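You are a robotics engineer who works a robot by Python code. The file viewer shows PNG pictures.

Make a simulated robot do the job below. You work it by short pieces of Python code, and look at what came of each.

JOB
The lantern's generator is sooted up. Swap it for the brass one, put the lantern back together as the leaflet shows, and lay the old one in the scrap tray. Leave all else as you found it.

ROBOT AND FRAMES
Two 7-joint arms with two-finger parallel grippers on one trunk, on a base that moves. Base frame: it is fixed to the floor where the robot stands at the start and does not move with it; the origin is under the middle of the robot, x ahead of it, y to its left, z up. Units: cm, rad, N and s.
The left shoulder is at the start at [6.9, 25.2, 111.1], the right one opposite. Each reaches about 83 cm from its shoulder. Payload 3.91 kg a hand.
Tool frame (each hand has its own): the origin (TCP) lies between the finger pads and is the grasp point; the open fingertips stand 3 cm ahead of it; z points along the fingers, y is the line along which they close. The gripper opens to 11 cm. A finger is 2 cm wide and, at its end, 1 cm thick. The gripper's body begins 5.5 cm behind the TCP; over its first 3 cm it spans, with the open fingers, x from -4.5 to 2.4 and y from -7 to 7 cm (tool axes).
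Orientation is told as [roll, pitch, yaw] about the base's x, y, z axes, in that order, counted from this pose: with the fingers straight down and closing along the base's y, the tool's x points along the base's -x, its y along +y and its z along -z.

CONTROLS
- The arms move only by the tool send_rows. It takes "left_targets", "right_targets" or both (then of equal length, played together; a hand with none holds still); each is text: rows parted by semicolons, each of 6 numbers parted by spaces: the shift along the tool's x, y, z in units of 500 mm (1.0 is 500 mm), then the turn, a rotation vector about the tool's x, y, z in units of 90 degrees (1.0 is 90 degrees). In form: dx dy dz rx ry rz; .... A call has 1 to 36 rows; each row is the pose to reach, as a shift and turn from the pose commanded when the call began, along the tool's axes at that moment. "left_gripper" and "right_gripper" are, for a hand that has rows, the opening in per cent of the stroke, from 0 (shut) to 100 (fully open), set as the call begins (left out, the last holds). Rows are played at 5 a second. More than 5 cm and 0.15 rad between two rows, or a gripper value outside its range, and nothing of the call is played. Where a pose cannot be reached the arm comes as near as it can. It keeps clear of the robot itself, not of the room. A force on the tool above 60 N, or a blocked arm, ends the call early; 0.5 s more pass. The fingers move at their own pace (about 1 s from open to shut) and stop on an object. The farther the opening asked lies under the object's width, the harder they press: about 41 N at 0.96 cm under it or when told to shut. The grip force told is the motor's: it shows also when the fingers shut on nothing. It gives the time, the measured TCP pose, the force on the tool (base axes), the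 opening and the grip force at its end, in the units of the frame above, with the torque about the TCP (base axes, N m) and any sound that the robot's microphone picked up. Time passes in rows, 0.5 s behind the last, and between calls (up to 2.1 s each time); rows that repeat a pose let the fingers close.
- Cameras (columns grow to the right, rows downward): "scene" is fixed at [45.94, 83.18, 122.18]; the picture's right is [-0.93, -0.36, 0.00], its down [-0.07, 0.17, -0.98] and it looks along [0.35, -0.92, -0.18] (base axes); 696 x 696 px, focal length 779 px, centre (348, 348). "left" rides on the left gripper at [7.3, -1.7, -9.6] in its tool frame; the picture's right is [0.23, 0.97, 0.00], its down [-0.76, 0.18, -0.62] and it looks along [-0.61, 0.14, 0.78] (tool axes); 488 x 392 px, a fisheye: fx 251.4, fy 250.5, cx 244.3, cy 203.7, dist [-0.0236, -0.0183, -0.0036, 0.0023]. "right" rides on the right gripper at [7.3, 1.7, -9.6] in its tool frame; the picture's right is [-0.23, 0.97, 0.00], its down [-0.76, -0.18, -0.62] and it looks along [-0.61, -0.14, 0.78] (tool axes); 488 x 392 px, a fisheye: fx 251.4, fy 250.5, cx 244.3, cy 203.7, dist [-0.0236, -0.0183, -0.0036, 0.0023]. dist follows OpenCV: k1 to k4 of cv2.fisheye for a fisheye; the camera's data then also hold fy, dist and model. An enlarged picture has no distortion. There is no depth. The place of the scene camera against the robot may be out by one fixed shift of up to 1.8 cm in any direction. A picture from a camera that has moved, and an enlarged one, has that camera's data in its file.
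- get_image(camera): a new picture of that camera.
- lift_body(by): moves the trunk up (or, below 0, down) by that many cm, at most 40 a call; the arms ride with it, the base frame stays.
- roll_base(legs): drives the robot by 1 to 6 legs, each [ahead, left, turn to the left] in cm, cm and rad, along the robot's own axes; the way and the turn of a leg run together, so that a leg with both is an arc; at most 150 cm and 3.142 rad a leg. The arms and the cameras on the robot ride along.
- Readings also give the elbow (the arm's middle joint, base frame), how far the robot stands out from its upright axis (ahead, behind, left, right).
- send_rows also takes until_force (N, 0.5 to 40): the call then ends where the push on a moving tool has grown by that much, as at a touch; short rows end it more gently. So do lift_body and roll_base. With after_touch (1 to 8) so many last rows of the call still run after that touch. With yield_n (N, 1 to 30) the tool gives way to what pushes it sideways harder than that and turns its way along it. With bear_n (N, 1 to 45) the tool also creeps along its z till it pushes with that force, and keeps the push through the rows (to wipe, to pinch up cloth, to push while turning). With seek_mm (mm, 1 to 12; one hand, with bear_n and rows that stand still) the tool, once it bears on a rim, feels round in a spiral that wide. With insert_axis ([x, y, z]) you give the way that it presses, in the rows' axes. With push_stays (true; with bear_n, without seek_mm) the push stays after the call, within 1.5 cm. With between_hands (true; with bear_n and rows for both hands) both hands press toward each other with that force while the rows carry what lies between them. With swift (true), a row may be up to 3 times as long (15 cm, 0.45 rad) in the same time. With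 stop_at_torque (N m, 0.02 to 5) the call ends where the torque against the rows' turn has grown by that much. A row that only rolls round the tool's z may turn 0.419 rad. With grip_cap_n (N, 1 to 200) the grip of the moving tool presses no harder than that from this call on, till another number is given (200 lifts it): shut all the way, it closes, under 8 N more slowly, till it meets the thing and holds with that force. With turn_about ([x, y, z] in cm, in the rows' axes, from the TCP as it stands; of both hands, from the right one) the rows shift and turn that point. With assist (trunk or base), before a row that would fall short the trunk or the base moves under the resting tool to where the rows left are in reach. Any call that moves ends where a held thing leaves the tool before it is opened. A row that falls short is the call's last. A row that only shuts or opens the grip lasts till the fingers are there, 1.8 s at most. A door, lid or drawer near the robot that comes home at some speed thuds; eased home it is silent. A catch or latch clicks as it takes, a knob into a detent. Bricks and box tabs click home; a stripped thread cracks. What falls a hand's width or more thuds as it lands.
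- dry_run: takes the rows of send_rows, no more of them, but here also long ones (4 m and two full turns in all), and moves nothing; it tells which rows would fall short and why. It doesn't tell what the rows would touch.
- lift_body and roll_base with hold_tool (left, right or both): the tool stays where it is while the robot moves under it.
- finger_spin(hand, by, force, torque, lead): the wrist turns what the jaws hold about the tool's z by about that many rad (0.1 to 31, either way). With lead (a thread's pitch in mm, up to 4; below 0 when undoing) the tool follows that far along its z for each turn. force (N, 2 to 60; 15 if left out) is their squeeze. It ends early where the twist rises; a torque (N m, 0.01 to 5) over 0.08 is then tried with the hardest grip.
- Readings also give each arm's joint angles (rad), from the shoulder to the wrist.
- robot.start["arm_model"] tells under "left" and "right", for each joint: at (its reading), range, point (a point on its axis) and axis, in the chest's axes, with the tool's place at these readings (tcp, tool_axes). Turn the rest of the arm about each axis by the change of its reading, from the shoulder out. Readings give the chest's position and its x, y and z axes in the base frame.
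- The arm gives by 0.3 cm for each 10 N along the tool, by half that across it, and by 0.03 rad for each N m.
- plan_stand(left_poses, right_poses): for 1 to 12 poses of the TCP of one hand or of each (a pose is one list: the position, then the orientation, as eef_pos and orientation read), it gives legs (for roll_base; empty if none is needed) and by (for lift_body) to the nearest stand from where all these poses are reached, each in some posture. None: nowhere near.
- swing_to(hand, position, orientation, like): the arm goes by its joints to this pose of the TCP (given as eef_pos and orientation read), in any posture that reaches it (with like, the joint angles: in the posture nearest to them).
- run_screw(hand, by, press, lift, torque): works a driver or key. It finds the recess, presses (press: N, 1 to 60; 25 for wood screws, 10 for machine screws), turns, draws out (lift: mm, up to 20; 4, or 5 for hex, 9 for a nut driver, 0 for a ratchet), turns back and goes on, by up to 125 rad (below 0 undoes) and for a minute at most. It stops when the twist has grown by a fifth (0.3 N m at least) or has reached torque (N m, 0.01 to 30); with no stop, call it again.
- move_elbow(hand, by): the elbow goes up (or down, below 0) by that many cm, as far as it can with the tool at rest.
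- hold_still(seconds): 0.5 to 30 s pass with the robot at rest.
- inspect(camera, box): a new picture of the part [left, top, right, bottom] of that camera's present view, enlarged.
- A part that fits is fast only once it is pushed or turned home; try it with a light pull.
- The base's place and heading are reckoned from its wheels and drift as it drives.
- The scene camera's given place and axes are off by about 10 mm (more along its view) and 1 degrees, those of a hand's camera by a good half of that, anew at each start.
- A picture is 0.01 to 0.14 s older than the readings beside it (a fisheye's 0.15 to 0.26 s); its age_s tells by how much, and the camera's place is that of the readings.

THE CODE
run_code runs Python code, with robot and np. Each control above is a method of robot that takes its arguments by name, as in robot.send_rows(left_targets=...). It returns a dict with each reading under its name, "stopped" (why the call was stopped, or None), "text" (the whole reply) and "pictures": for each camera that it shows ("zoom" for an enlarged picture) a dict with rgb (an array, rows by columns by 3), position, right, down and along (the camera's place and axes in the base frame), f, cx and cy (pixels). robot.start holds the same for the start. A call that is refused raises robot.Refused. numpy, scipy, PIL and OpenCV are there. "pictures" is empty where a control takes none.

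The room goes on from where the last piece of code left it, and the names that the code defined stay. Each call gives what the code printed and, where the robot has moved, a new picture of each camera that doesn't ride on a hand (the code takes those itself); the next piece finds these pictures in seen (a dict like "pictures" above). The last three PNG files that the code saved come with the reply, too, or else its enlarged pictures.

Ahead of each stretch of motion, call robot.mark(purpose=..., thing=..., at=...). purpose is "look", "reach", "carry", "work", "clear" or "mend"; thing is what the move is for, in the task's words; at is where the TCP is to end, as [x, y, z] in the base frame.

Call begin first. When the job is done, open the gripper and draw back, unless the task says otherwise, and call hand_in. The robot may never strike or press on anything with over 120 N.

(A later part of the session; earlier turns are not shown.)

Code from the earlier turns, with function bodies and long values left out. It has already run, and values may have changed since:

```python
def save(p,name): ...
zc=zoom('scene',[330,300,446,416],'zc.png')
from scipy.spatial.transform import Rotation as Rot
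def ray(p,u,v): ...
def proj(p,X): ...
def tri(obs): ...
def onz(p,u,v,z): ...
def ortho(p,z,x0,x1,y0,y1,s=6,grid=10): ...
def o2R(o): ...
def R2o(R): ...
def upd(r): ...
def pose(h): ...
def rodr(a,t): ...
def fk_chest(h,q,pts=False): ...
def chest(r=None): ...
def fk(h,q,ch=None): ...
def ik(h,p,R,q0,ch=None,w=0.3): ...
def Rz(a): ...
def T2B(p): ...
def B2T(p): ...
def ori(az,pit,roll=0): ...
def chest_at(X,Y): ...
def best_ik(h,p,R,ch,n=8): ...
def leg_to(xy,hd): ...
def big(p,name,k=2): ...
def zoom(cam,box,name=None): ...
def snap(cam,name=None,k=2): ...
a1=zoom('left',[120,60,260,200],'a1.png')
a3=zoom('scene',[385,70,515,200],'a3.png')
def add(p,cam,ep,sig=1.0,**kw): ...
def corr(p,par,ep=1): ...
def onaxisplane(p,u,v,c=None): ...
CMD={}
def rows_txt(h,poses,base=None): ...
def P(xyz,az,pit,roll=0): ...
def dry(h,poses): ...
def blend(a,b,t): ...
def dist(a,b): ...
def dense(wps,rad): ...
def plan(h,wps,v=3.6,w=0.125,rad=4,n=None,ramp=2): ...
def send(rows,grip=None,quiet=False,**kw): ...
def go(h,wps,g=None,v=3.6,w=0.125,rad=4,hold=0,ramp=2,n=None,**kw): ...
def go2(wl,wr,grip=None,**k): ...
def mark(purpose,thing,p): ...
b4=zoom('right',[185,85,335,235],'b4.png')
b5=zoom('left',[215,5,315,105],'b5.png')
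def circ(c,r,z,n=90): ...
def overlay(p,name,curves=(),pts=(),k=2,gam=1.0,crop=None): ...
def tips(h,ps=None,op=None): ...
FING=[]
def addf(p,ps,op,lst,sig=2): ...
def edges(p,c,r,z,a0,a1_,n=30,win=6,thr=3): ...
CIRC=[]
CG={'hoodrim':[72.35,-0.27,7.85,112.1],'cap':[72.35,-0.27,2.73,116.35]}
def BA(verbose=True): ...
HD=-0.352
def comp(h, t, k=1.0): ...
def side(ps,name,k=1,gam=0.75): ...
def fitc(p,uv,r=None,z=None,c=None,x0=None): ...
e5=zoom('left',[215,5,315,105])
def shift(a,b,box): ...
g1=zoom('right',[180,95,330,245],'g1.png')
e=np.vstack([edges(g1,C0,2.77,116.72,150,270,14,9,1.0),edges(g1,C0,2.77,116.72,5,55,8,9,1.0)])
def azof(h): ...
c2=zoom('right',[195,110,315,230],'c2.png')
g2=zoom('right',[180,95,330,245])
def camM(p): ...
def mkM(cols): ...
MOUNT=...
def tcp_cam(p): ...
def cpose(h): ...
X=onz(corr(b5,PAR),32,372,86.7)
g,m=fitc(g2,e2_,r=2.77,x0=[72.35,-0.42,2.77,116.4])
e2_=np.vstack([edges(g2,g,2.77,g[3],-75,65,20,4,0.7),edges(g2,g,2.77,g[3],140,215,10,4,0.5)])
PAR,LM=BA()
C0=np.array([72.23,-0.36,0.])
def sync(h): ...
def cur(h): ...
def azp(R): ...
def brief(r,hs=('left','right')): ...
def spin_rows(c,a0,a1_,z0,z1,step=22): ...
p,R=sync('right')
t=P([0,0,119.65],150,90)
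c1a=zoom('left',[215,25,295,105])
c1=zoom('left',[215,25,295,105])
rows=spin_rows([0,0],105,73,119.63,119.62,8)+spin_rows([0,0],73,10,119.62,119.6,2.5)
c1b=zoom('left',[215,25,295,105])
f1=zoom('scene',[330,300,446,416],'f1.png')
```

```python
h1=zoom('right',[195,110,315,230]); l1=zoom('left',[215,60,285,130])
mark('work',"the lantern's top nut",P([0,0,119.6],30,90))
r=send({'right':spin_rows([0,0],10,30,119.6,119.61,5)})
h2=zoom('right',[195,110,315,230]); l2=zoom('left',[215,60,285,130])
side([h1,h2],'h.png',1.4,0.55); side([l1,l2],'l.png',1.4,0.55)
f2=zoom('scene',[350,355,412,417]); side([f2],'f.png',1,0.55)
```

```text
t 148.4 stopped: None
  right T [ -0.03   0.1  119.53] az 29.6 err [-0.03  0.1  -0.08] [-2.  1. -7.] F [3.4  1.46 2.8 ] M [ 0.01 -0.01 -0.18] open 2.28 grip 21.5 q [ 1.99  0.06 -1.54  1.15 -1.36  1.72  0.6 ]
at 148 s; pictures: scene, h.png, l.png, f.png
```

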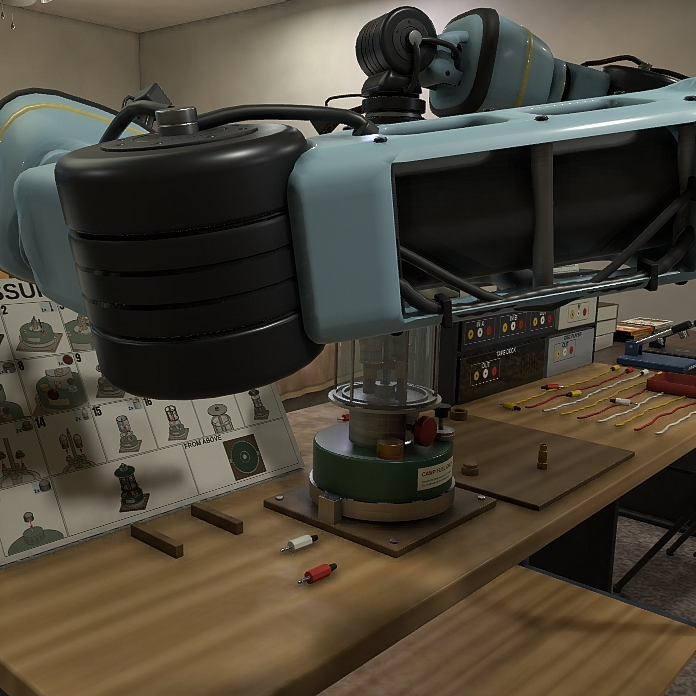

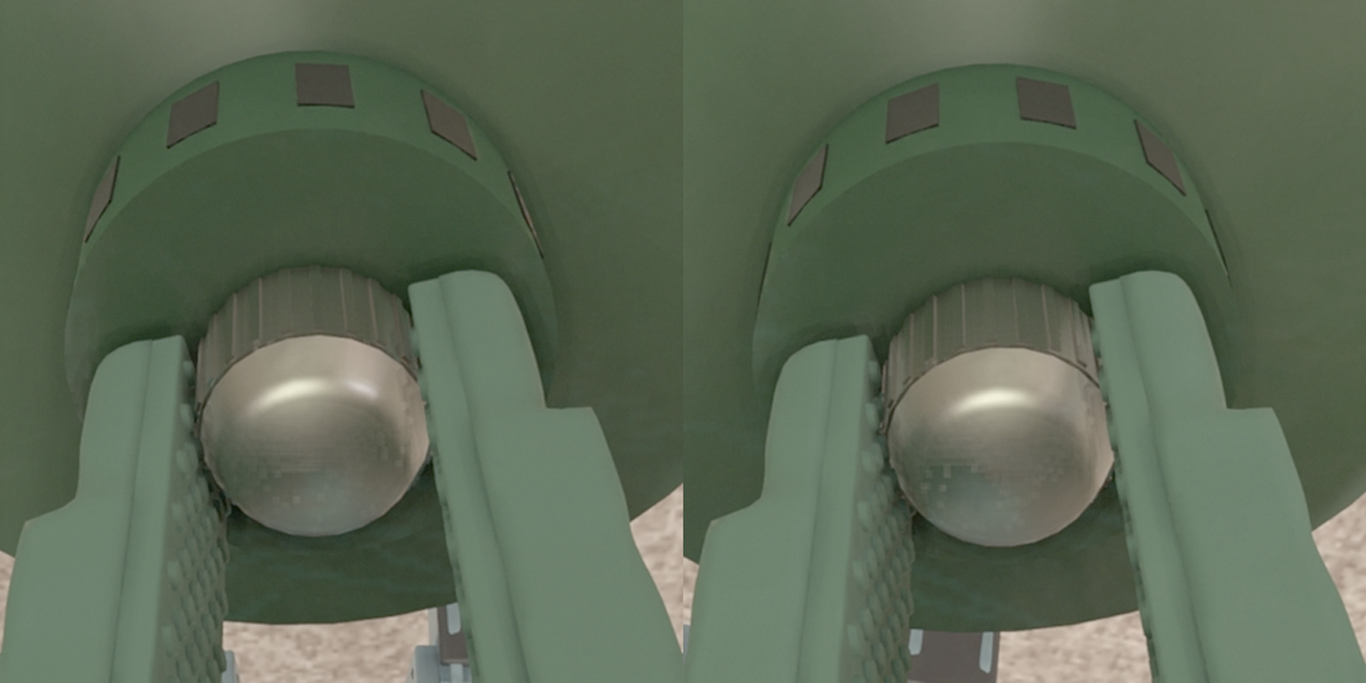

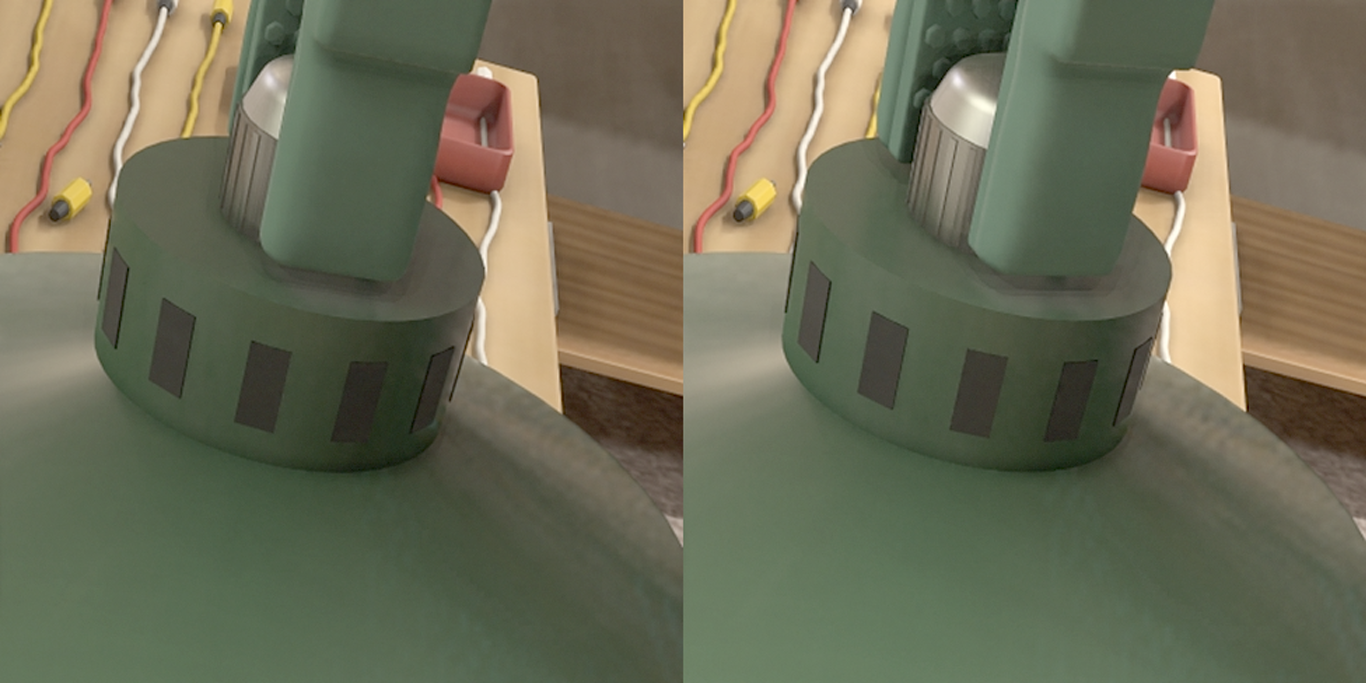

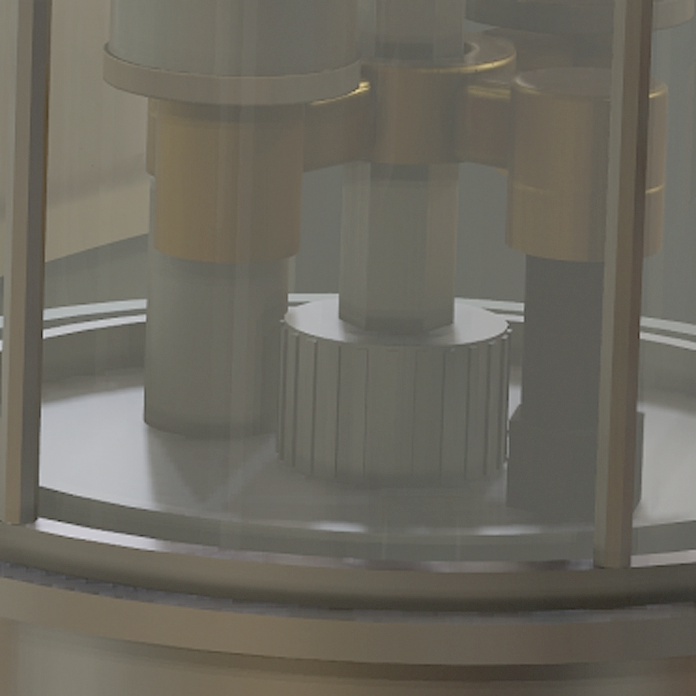

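```python
sync('left')
t=P([0,10.15,112.1],-90,0,90)
mark('reach',"the lantern's hood, to hold it still",t)
r=go('left',[P([0,15,112.3],-90,0,90),t],g=3.0,rad=2.5,w=0.13)
l1=zoom('left',[164,100,324,260],'l.png'); R4=snap('right','R4.png')
```

```text
t 151.8 stopped: None
  left T [ -0.27  10.16 112.04] az 180.0 err [-0.27  0.01 -0.06] [5. 4. 0.] F [ 0.49  0.39 -0.7 ] M [ 0.02 -0.02  0.02] open 3.03 grip 0.1 q [ 0.93  0.66 -0.68  1.55  2.36 -1.07  0.28]
at 152 s; pictures: scene, l.png, R4.png
```

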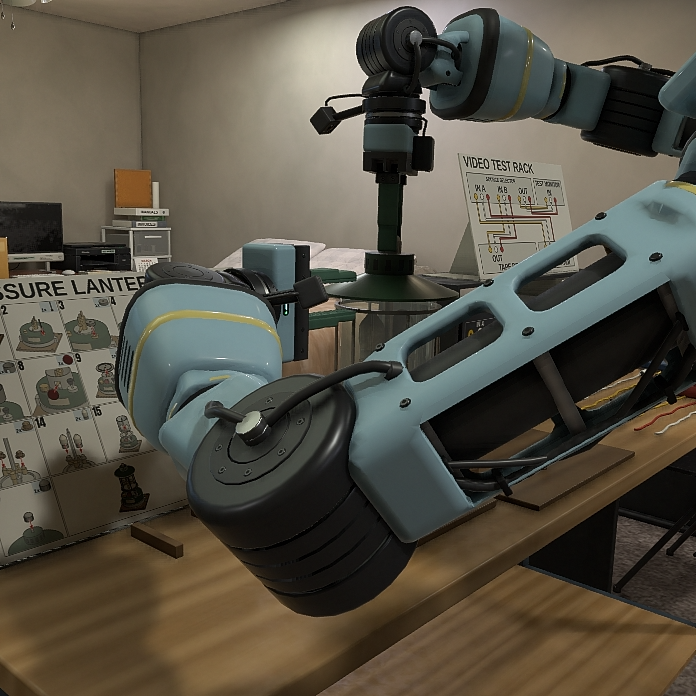

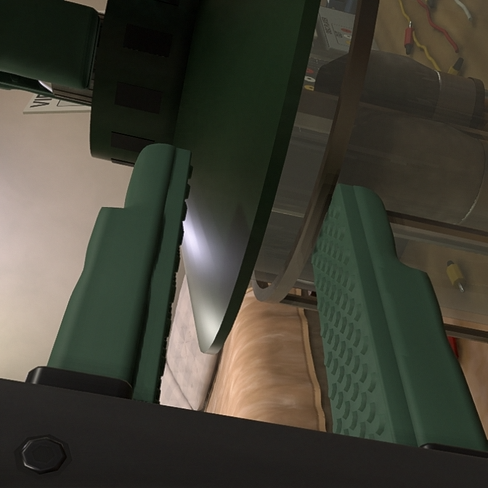

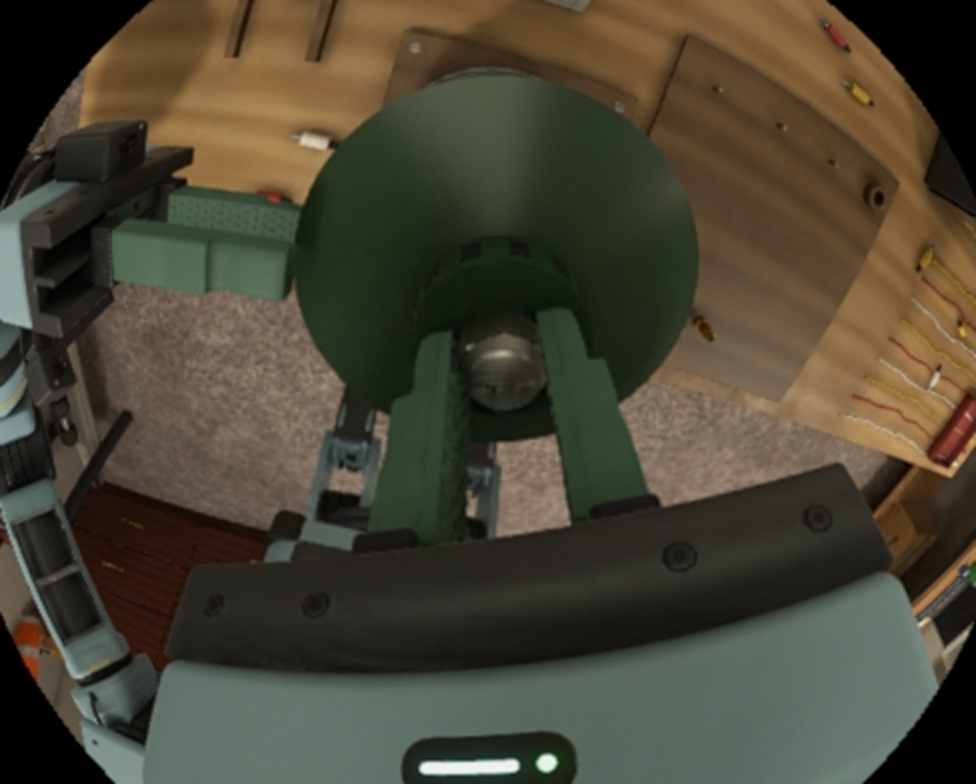

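```python
mark('work',"the lantern's hood, to hold it still",CMD['left'])
r=send({'left':[CMD['left']]},{'left':0},grip_cap_n=14)
l1=zoom('left',[164,80,324,240]); h1=zoom('right',[195,110,315,230]); f1=zoom('left',[280,0,440,160])
mark('work',"the lantern's top nut",P([0,0,119.6],75,90))
r=send({'right':spin_rows([0,0],30,50,119.61,119.62,4)},{'right':0},grip_cap_n=200)
brief(r,('left',))
l2=zoom('left',[164,80,324,240]); h2=zoom('right',[195,110,315,230]); f2=zoom('left',[280,0,440,160])
side([h1,h2],'h.png',1.4,0.55); side([l1,l2],'l.png',1.4,0.55); side([f1,f2],'f.png',1.4,0.55)
```

```text
t 153.8 stopped: None
  left T [ -0.22  10.15 111.99] az 180.0 err [-0.22 -0.   -0.11] [-2.  0.  1.] F [-0.11 -0.04  0.07] M [-0.07  0.05 -0.04] open 0.54 grip 20.8 q [ 0.92  0.65 -0.68  1.54  2.36 -1.07  0.27]
t 155.1 stopped: None
  right T [  0.03   0.05 119.53] az 49.6 err [ 0.03  0.05 -0.09] [ 3.  0. -7.] F [2.53 0.93 0.5 ] M [ 0.01  0.03 -0.08] open 2.24 grip 39.6 q [ 1.98  0.06 -1.52  1.15 -1.38  1.73  0.26]
t 155.1 stopped: None
  left T [ -0.22  10.15 111.97] az 180.0 err [-0.22  0.   -0.13] [-4.  1. -1.] F [-1.67 -0.08 -0.6 ] M [-0.05  0.02 -0.03] open 0.55 grip 13.0 q [ 0.92  0.65 -0.68  1.54  2.37 -1.08  0.27]
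at 155 s; pictures: scene, h.png, l.png, f.png
```

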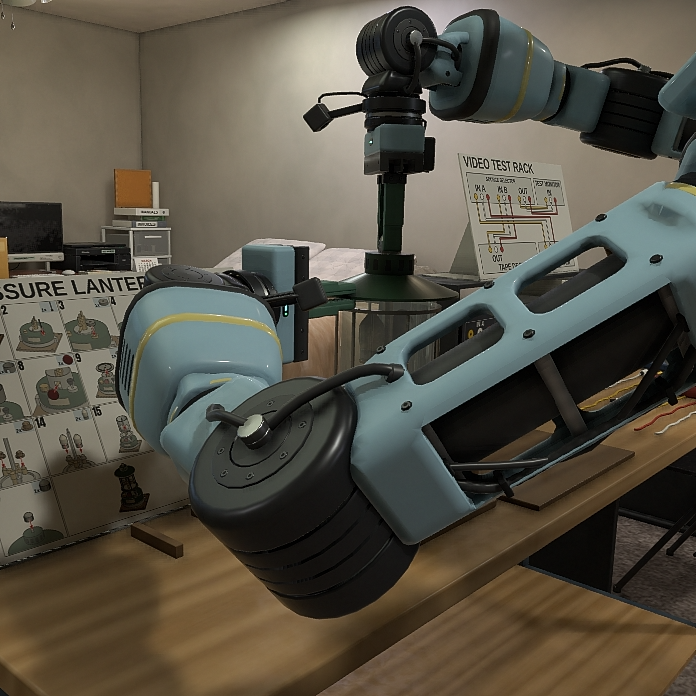

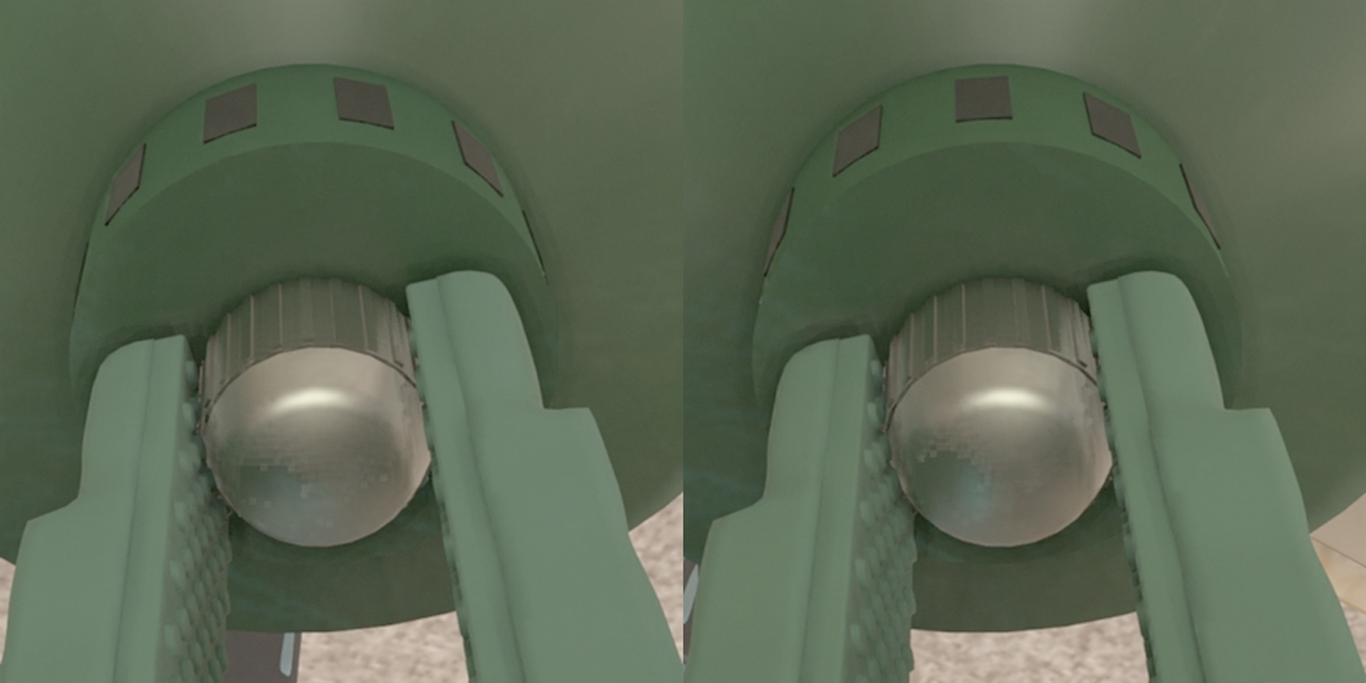

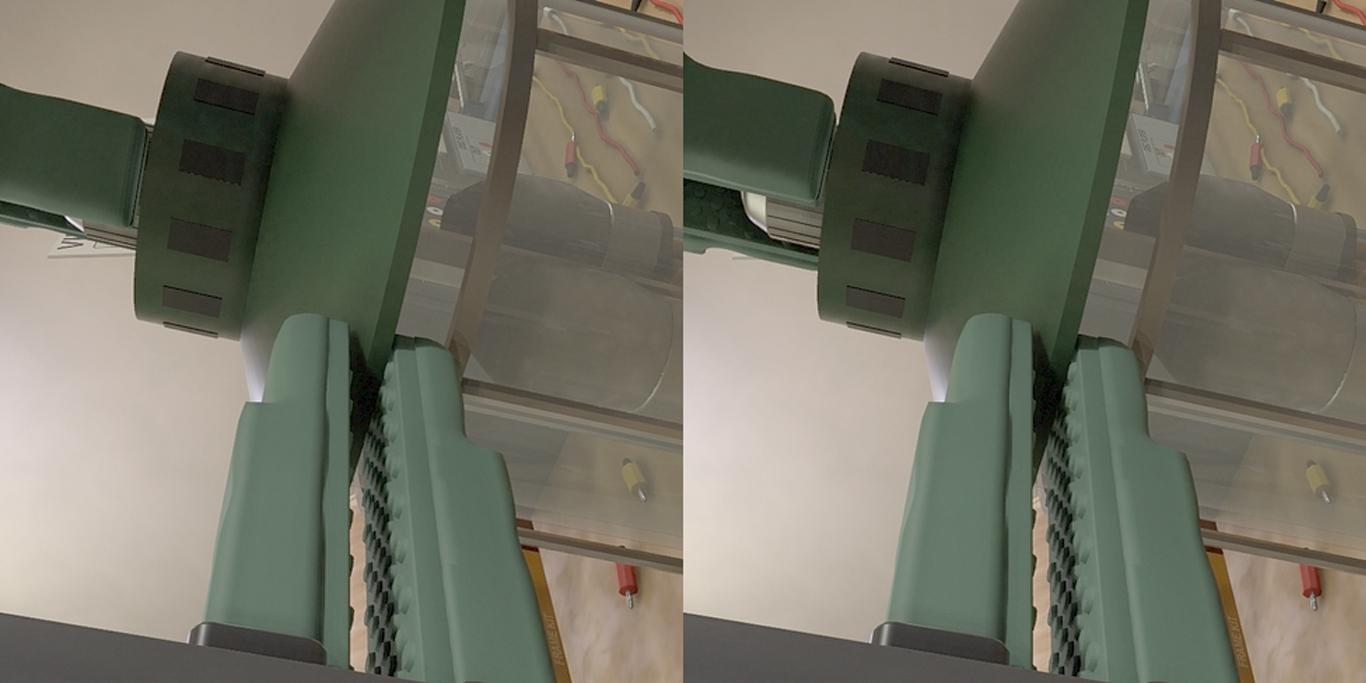

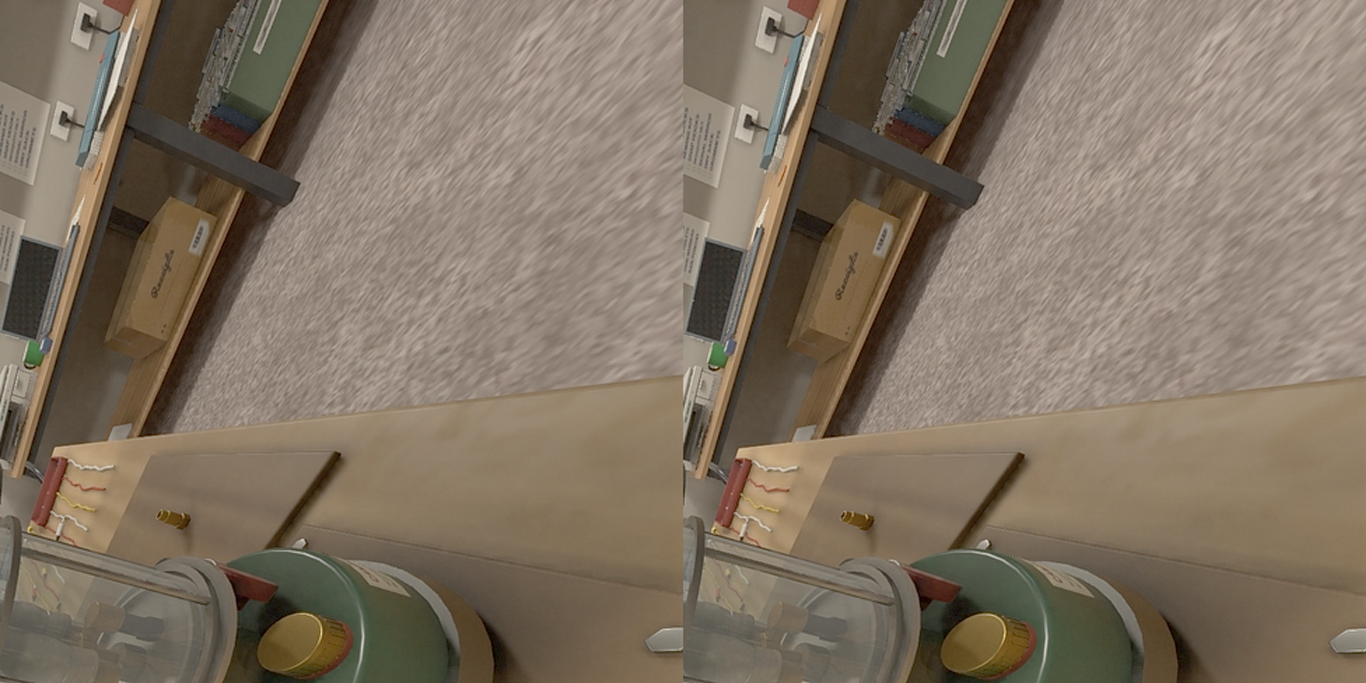

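```python
bx=[int(v) for v in proj(corr(snap('left'),PAR),[C0[0],C0[1],104])[0]]; print(bx)
box=[bx[0]-45,bx[1]-45,bx[0]+45,bx[1]+45]
f1=zoom('left',box)
mark('work',"the lantern's top nut",P([0,0,119.65],140,90))
r=send({'right':spin_rows([0,0],50,140,119.62,119.65,8.2)})
brief(r,('left',))
f2=zoom('left',box); side([f1,f2],'f.png',1.5,0.55)
```

```text
[330, 146]
t 157.6 stopped: None
  right T [ -0.01   0.01 119.64] az 140.0 err [-0.01  0.01 -0.01] [-1. -2. -0.] F [-1.56  0.17  0.2 ] M [ 0.02  0.02 -0.05] open 2.24 grip 39.4 q [ 1.94  0.05 -1.45  1.16 -1.44  1.77 -1.31]
t 157.6 stopped: None
  left T [ -0.42  10.15 112.07] az 180.0 err [-0.42 -0.   -0.03] [-6.  1. -0.] F [-0.62 -0.34  1.2 ] M [-0.08 -0.02  0.  ] open 0.54 grip 12.9 q [ 0.92  0.65 -0.67  1.54  2.37 -1.08  0.27]
at 158 s; pictures: scene, f.png
```

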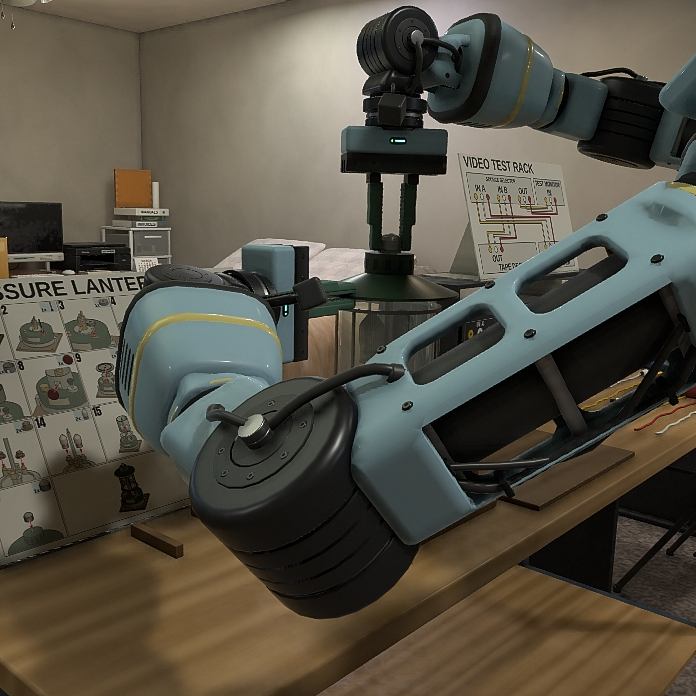

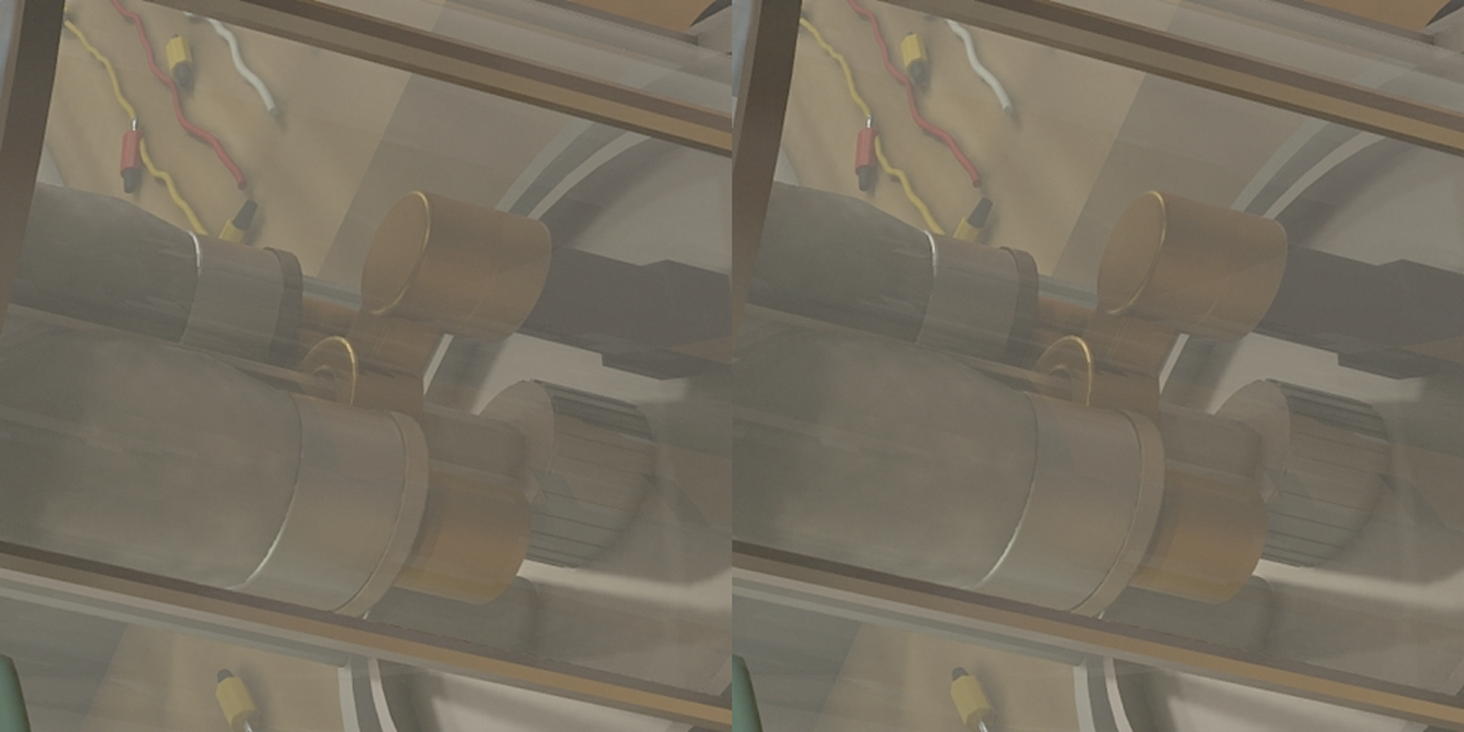

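```python
mark('work',"the lantern's top nut",P([0,0,120.3],90,90))
s1=zoom('scene',[350,215,430,295])
r=upd(robot.finger_spin(hand='right',by=-25,force=15,lead=-1.0)); CMD.pop('right',None)
brief(r)
f2=zoom('left',box); side([f1,f2],'f.png',1.2,0.55)
s2=zoom('scene',[350,215,430,295]); side([s1,s2],'s.png',1,0.6)
l2=zoom('left',[150,80,250,180],'l.png')
```

```text
t 225.3 stopped: None
  left T [ -0.42  10.14 112.1 ] az 180.0 err [-0.42 -0.01 -0.  ] [-6.  1. -0.] F [ 0.04 -0.05  0.57] M [-0.1   0.02 -0.02] open 0.55 grip 12.6 q [ 0.92  0.65 -0.67  1.54  2.37 -1.07  0.27]
  right T [  0.08  -0.01 119.91] az 210.0  F [0.09 0.05 0.16] M [-0.03  0.01  0.02] open 3.61 grip 0.0 q [ 1.92  0.05 -1.4   1.16 -1.49  1.8  -2.53]
  > fingers rolled: -16.93
  > strokes: 6
at 225 s; pictures: scene, f.png, s.png, l.png
```

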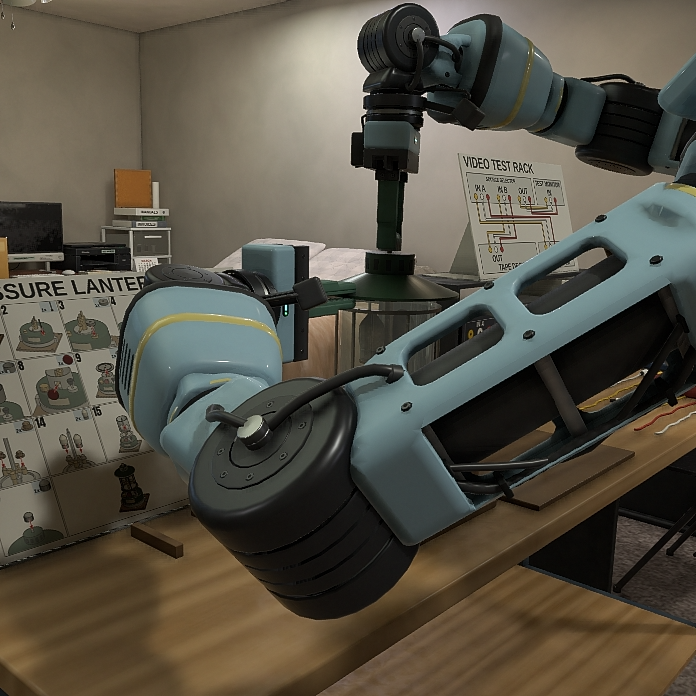

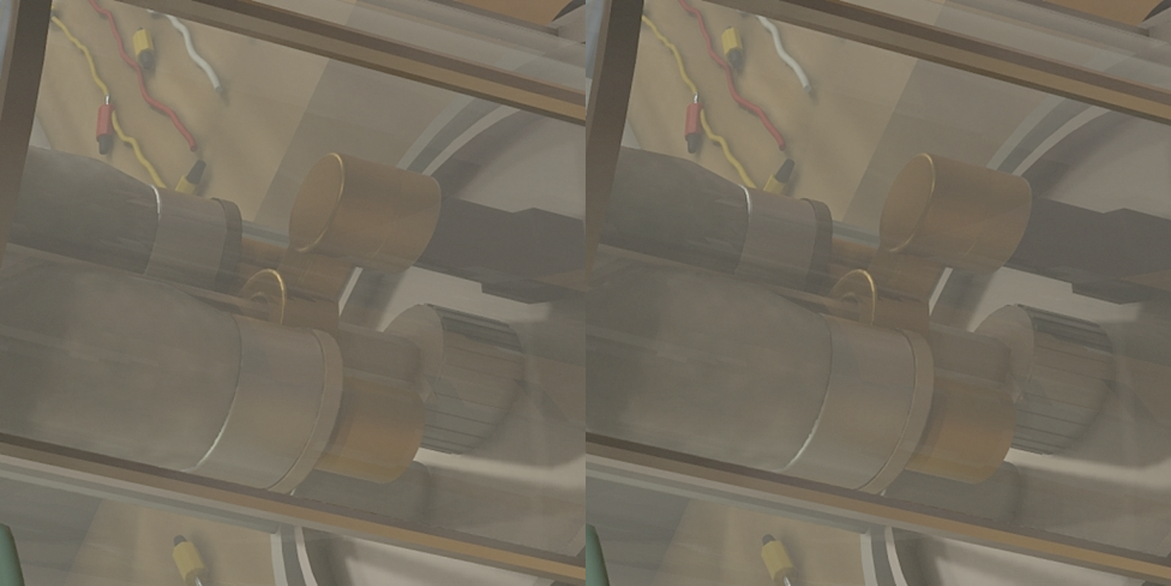

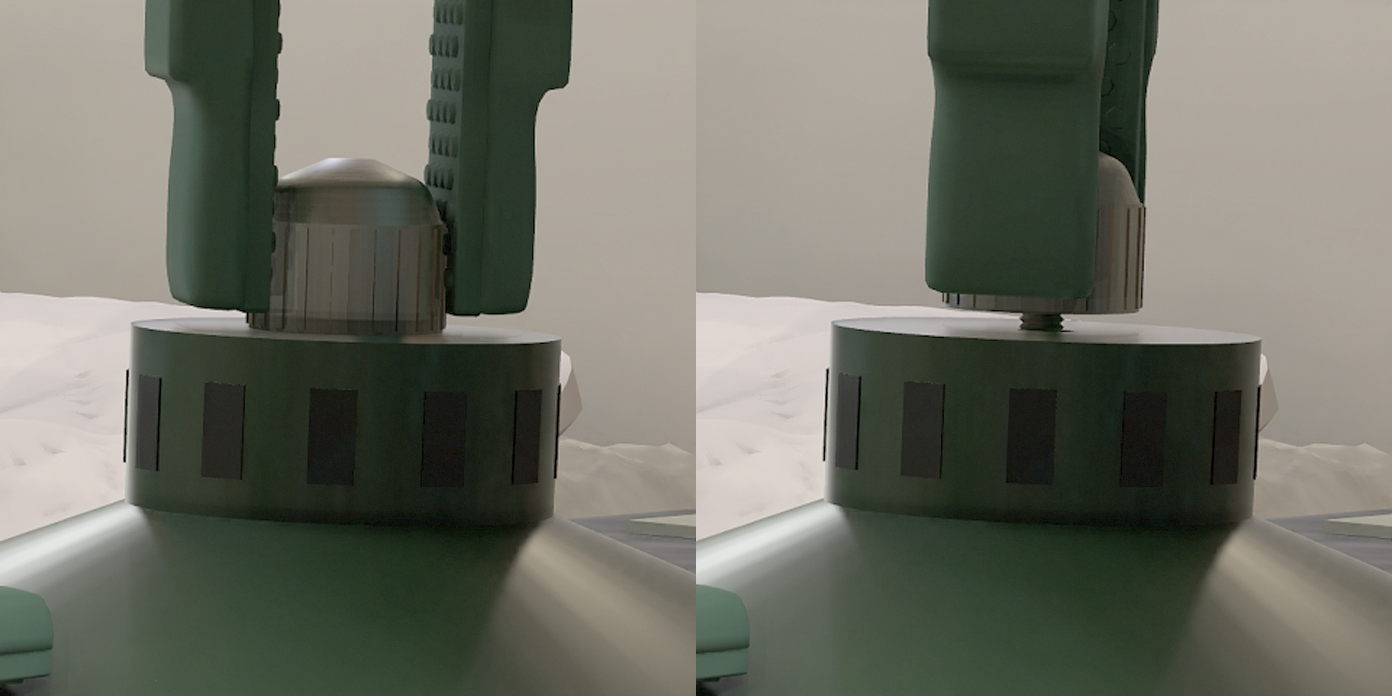

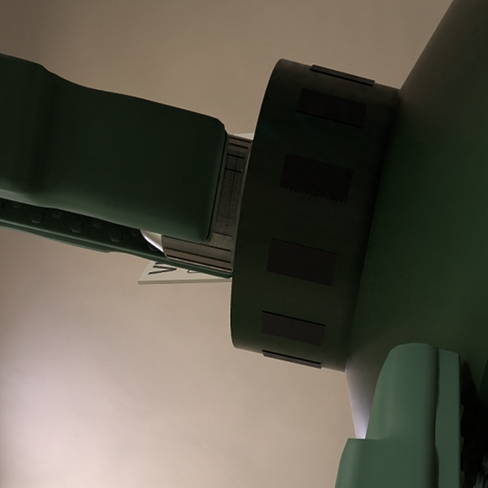

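```python
mark('work',"the lantern's top nut",P([0,0,120.4],90,90))
r=upd(robot.finger_spin(hand='right',by=-25,force=15,lead=-1.0)); CMD.pop('right',None)
brief(r)
s2=zoom('scene',[350,215,430,295],'s.png')
```

```text
t 265.9 stopped: it has come off its thread and is still held
  left T [ -0.42  10.14 112.1 ] az 180.0 err [-0.42 -0.01 -0.  ] [-6.  1. -1.] F [-0.55  0.33  1.1 ] M [-0.08 -0.02 -0.01] open 0.55 grip 12.5 q [ 0.92  0.65 -0.67  1.55  2.37 -1.07  0.27]
  right T [  0.14  -0.03 120.5 ] az 209.8  F [ 0.31  0.33 -1.5 ] M [ 0.02  0.02 -0.03] open 2.32 grip 12.9 q [ 1.96  0.06 -1.44  1.16 -1.44  1.78 -2.53]
  > fingers rolled: -9.425
  > strokes: 4
  > stopped: it has come off its thread and is still held
at 266 s; pictures: scene, s.png
```

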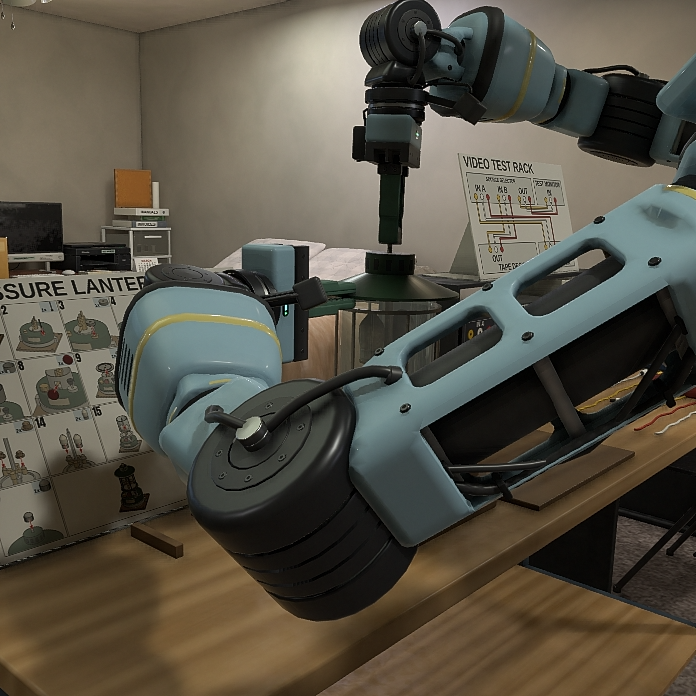

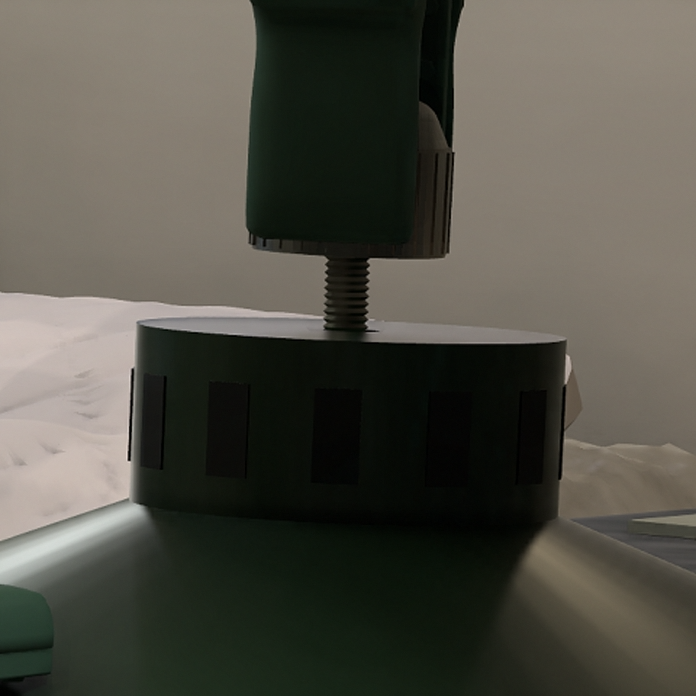

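```python
sync('right'); print(B2T(CMD['right'][0]))
NUTP=[-9,-38]
tn=P([*NUTP,91.0],120,90)
mark('carry',"the lantern's top nut",P([*NUTP,90.0],120,90))
wr=[P([0.1,0,125.5],209.8,90),P([-4,-16,122],170,90),P([*NUTP,100],120,90),tn]
rr=plan('right',wr,rad=[2,10,5],ramp=3)
rl=[CMD['left']]*2+plan('left',[P([0,16,112.1],-90,0,90),P([0,19,111],-90,12,0)],rad=2,n=len(rr)-2)
rr+=[rr[-1]]*(len(rl)-len(rr)); print(len(rr))
r=send({'left':rl,'right':rr},{'left':4.0})
n1=zoom('right',[165,110,325,270],'n1.png')
```

```text
[  0.14  -0.03 120.5 ]
21
t 270.5 stopped: None
  left T [ -0.22  19.08 110.83] az 270.7 err [-0.22  0.08 -0.17] [-9.  3. -3.] F [-0.95 -0.03 -1.3 ] M [ 0.01 -0.02 -0.03] open 4.03 grip 0.1 q [ 1.16  0.93 -1.    1.48  2.56 -1.15  1.72]
  right T [ -9.03 -38.23  91.31] az 120.2 err [-0.03 -0.23  0.31] [-2. -2.  4.] F [ 0.15  0.16 -0.3 ] M [0.   0.   0.02] open 2.25 grip 39.0 q [ 1.64  1.12 -1.9   1.87 -1.75  1.18 -1.31]
at 270 s; pictures: scene, n1.png
```

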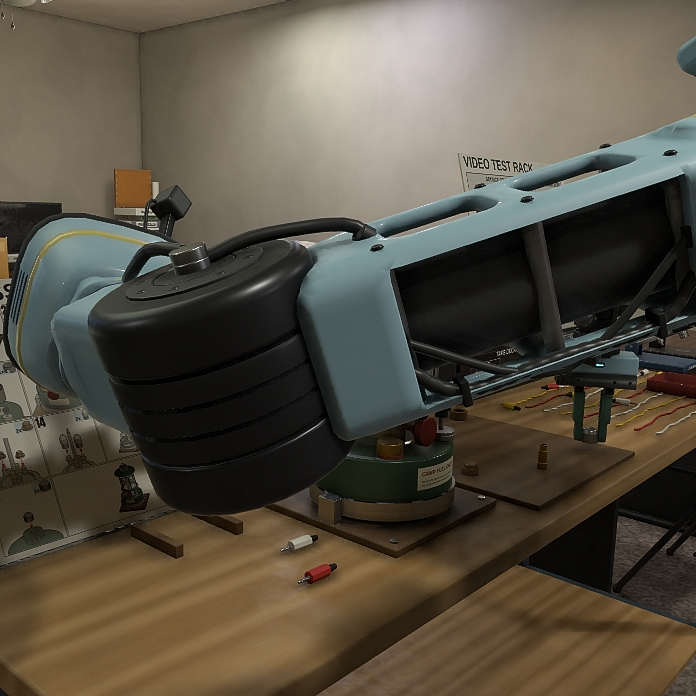

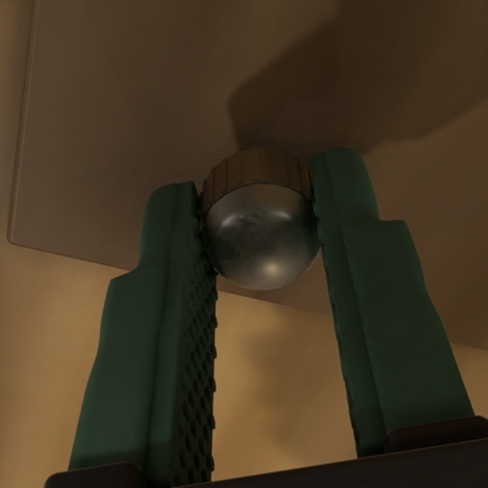

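```python
def line(h,d,step=0.25,base=None):
    p,R=base or cur(h); d=Rz(HD)@np.array(d,float); n=int(np.ceil(np.linalg.norm(d)/step))
    return [(p+d*t,R) for t in np.linspace(0,1,n+1)[1:]]
r=send({'right':line('right',[0,0,-1.6],0.25)},until_force=3)
n2=zoom('right',[165,110,325,270]); n3=zoom('scene',[550,390,630,470],'n3.png')
```

```text
t 272.4 stopped: stopped in row 7 (right hand): the force on the tool changed by as much as was asked; the commanded pose now lies on the row's line, as far along as the tool got
  right T [ -9.03 -38.01  89.87] az 120.2  F [-0.39  0.18 -1.1 ] M [ 0.03 -0.01 -0.04] open 2.25 grip 38.9 q [ 1.61  1.11 -1.9   1.85 -1.76  1.16 -1.31]
  > stopped in row 7 (right hand): the force on the tool changed by as much as was asked; the commanded pose now lies on the row's line, as far along as the tool got
at 272 s; pictures: scene, n3.png
```

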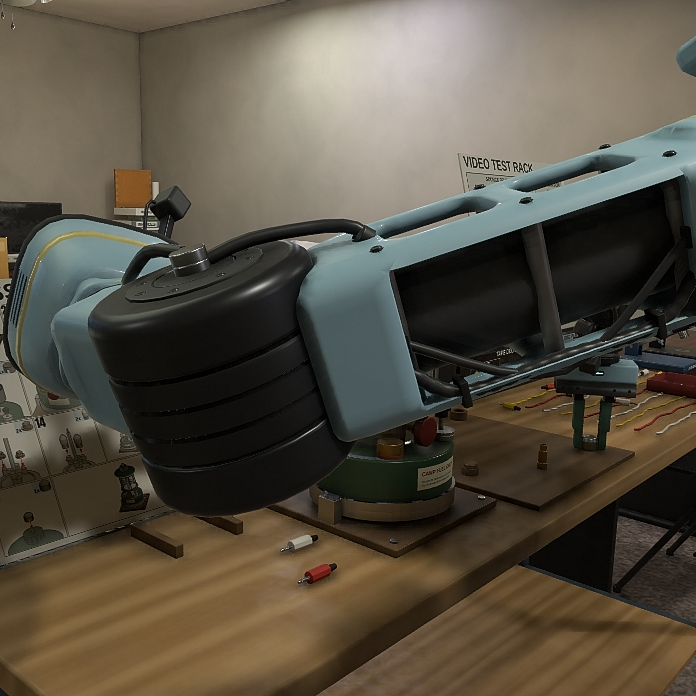

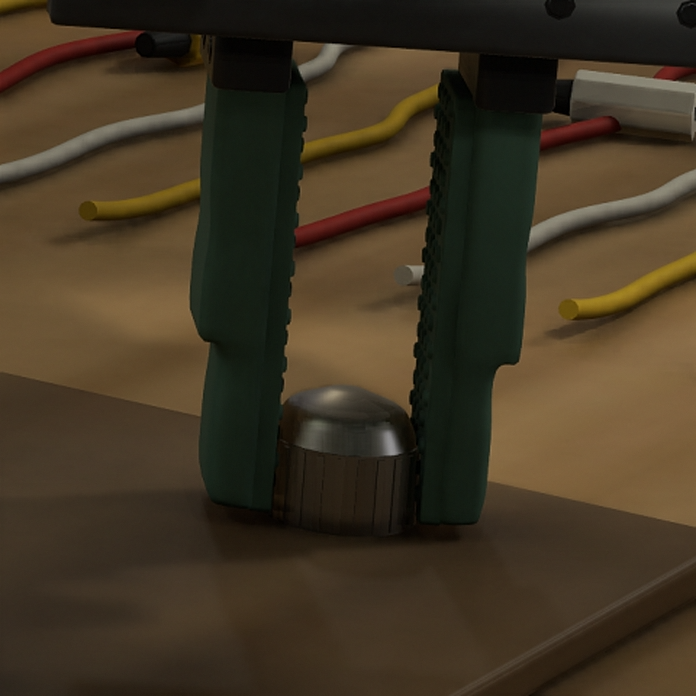

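```python
NUTSET=sync('right')
mark('clear',"the lantern's top nut",P([-9,-38,95],120,90))
r=send({'right':[NUTSET,NUTSET]+line('right',[0,0,0.5],0.5)},{'right':4.0},quiet=True)
n4=zoom('right',[165,110,325,270]); side([n2,n4],'n.png',1.2,0.6)
t=P([0,0,117.65],120,90)
mark('reach',"the lantern's hood",t)
r=go('right',[P([-9,-38,99],120,90),P([-5,-22,122],120,90),P([0,0,124.5],120,90),P([0,0,121],120,90)],g=7.3,rad=[4,8,2.5],ramp=2)
k1=zoom('right',[165,60,345,240],'k1.png'); k2=snap('left','k2.png')
```

```text
t 277.9 stopped: None
  right T [  0.11  -0.01 121.03] az 119.7 err [ 0.11 -0.01  0.03] [ 1.  5. -5.] F [ 0.69  0.15 -0.6 ] M [0.01 0.01 0.  ] open 7.25 grip 0.1 q [ 2.06  0.04 -1.59  1.12 -1.28  1.71 -1.  ]
at 278 s; pictures: scene, n.png, k1.png, k2.png
```

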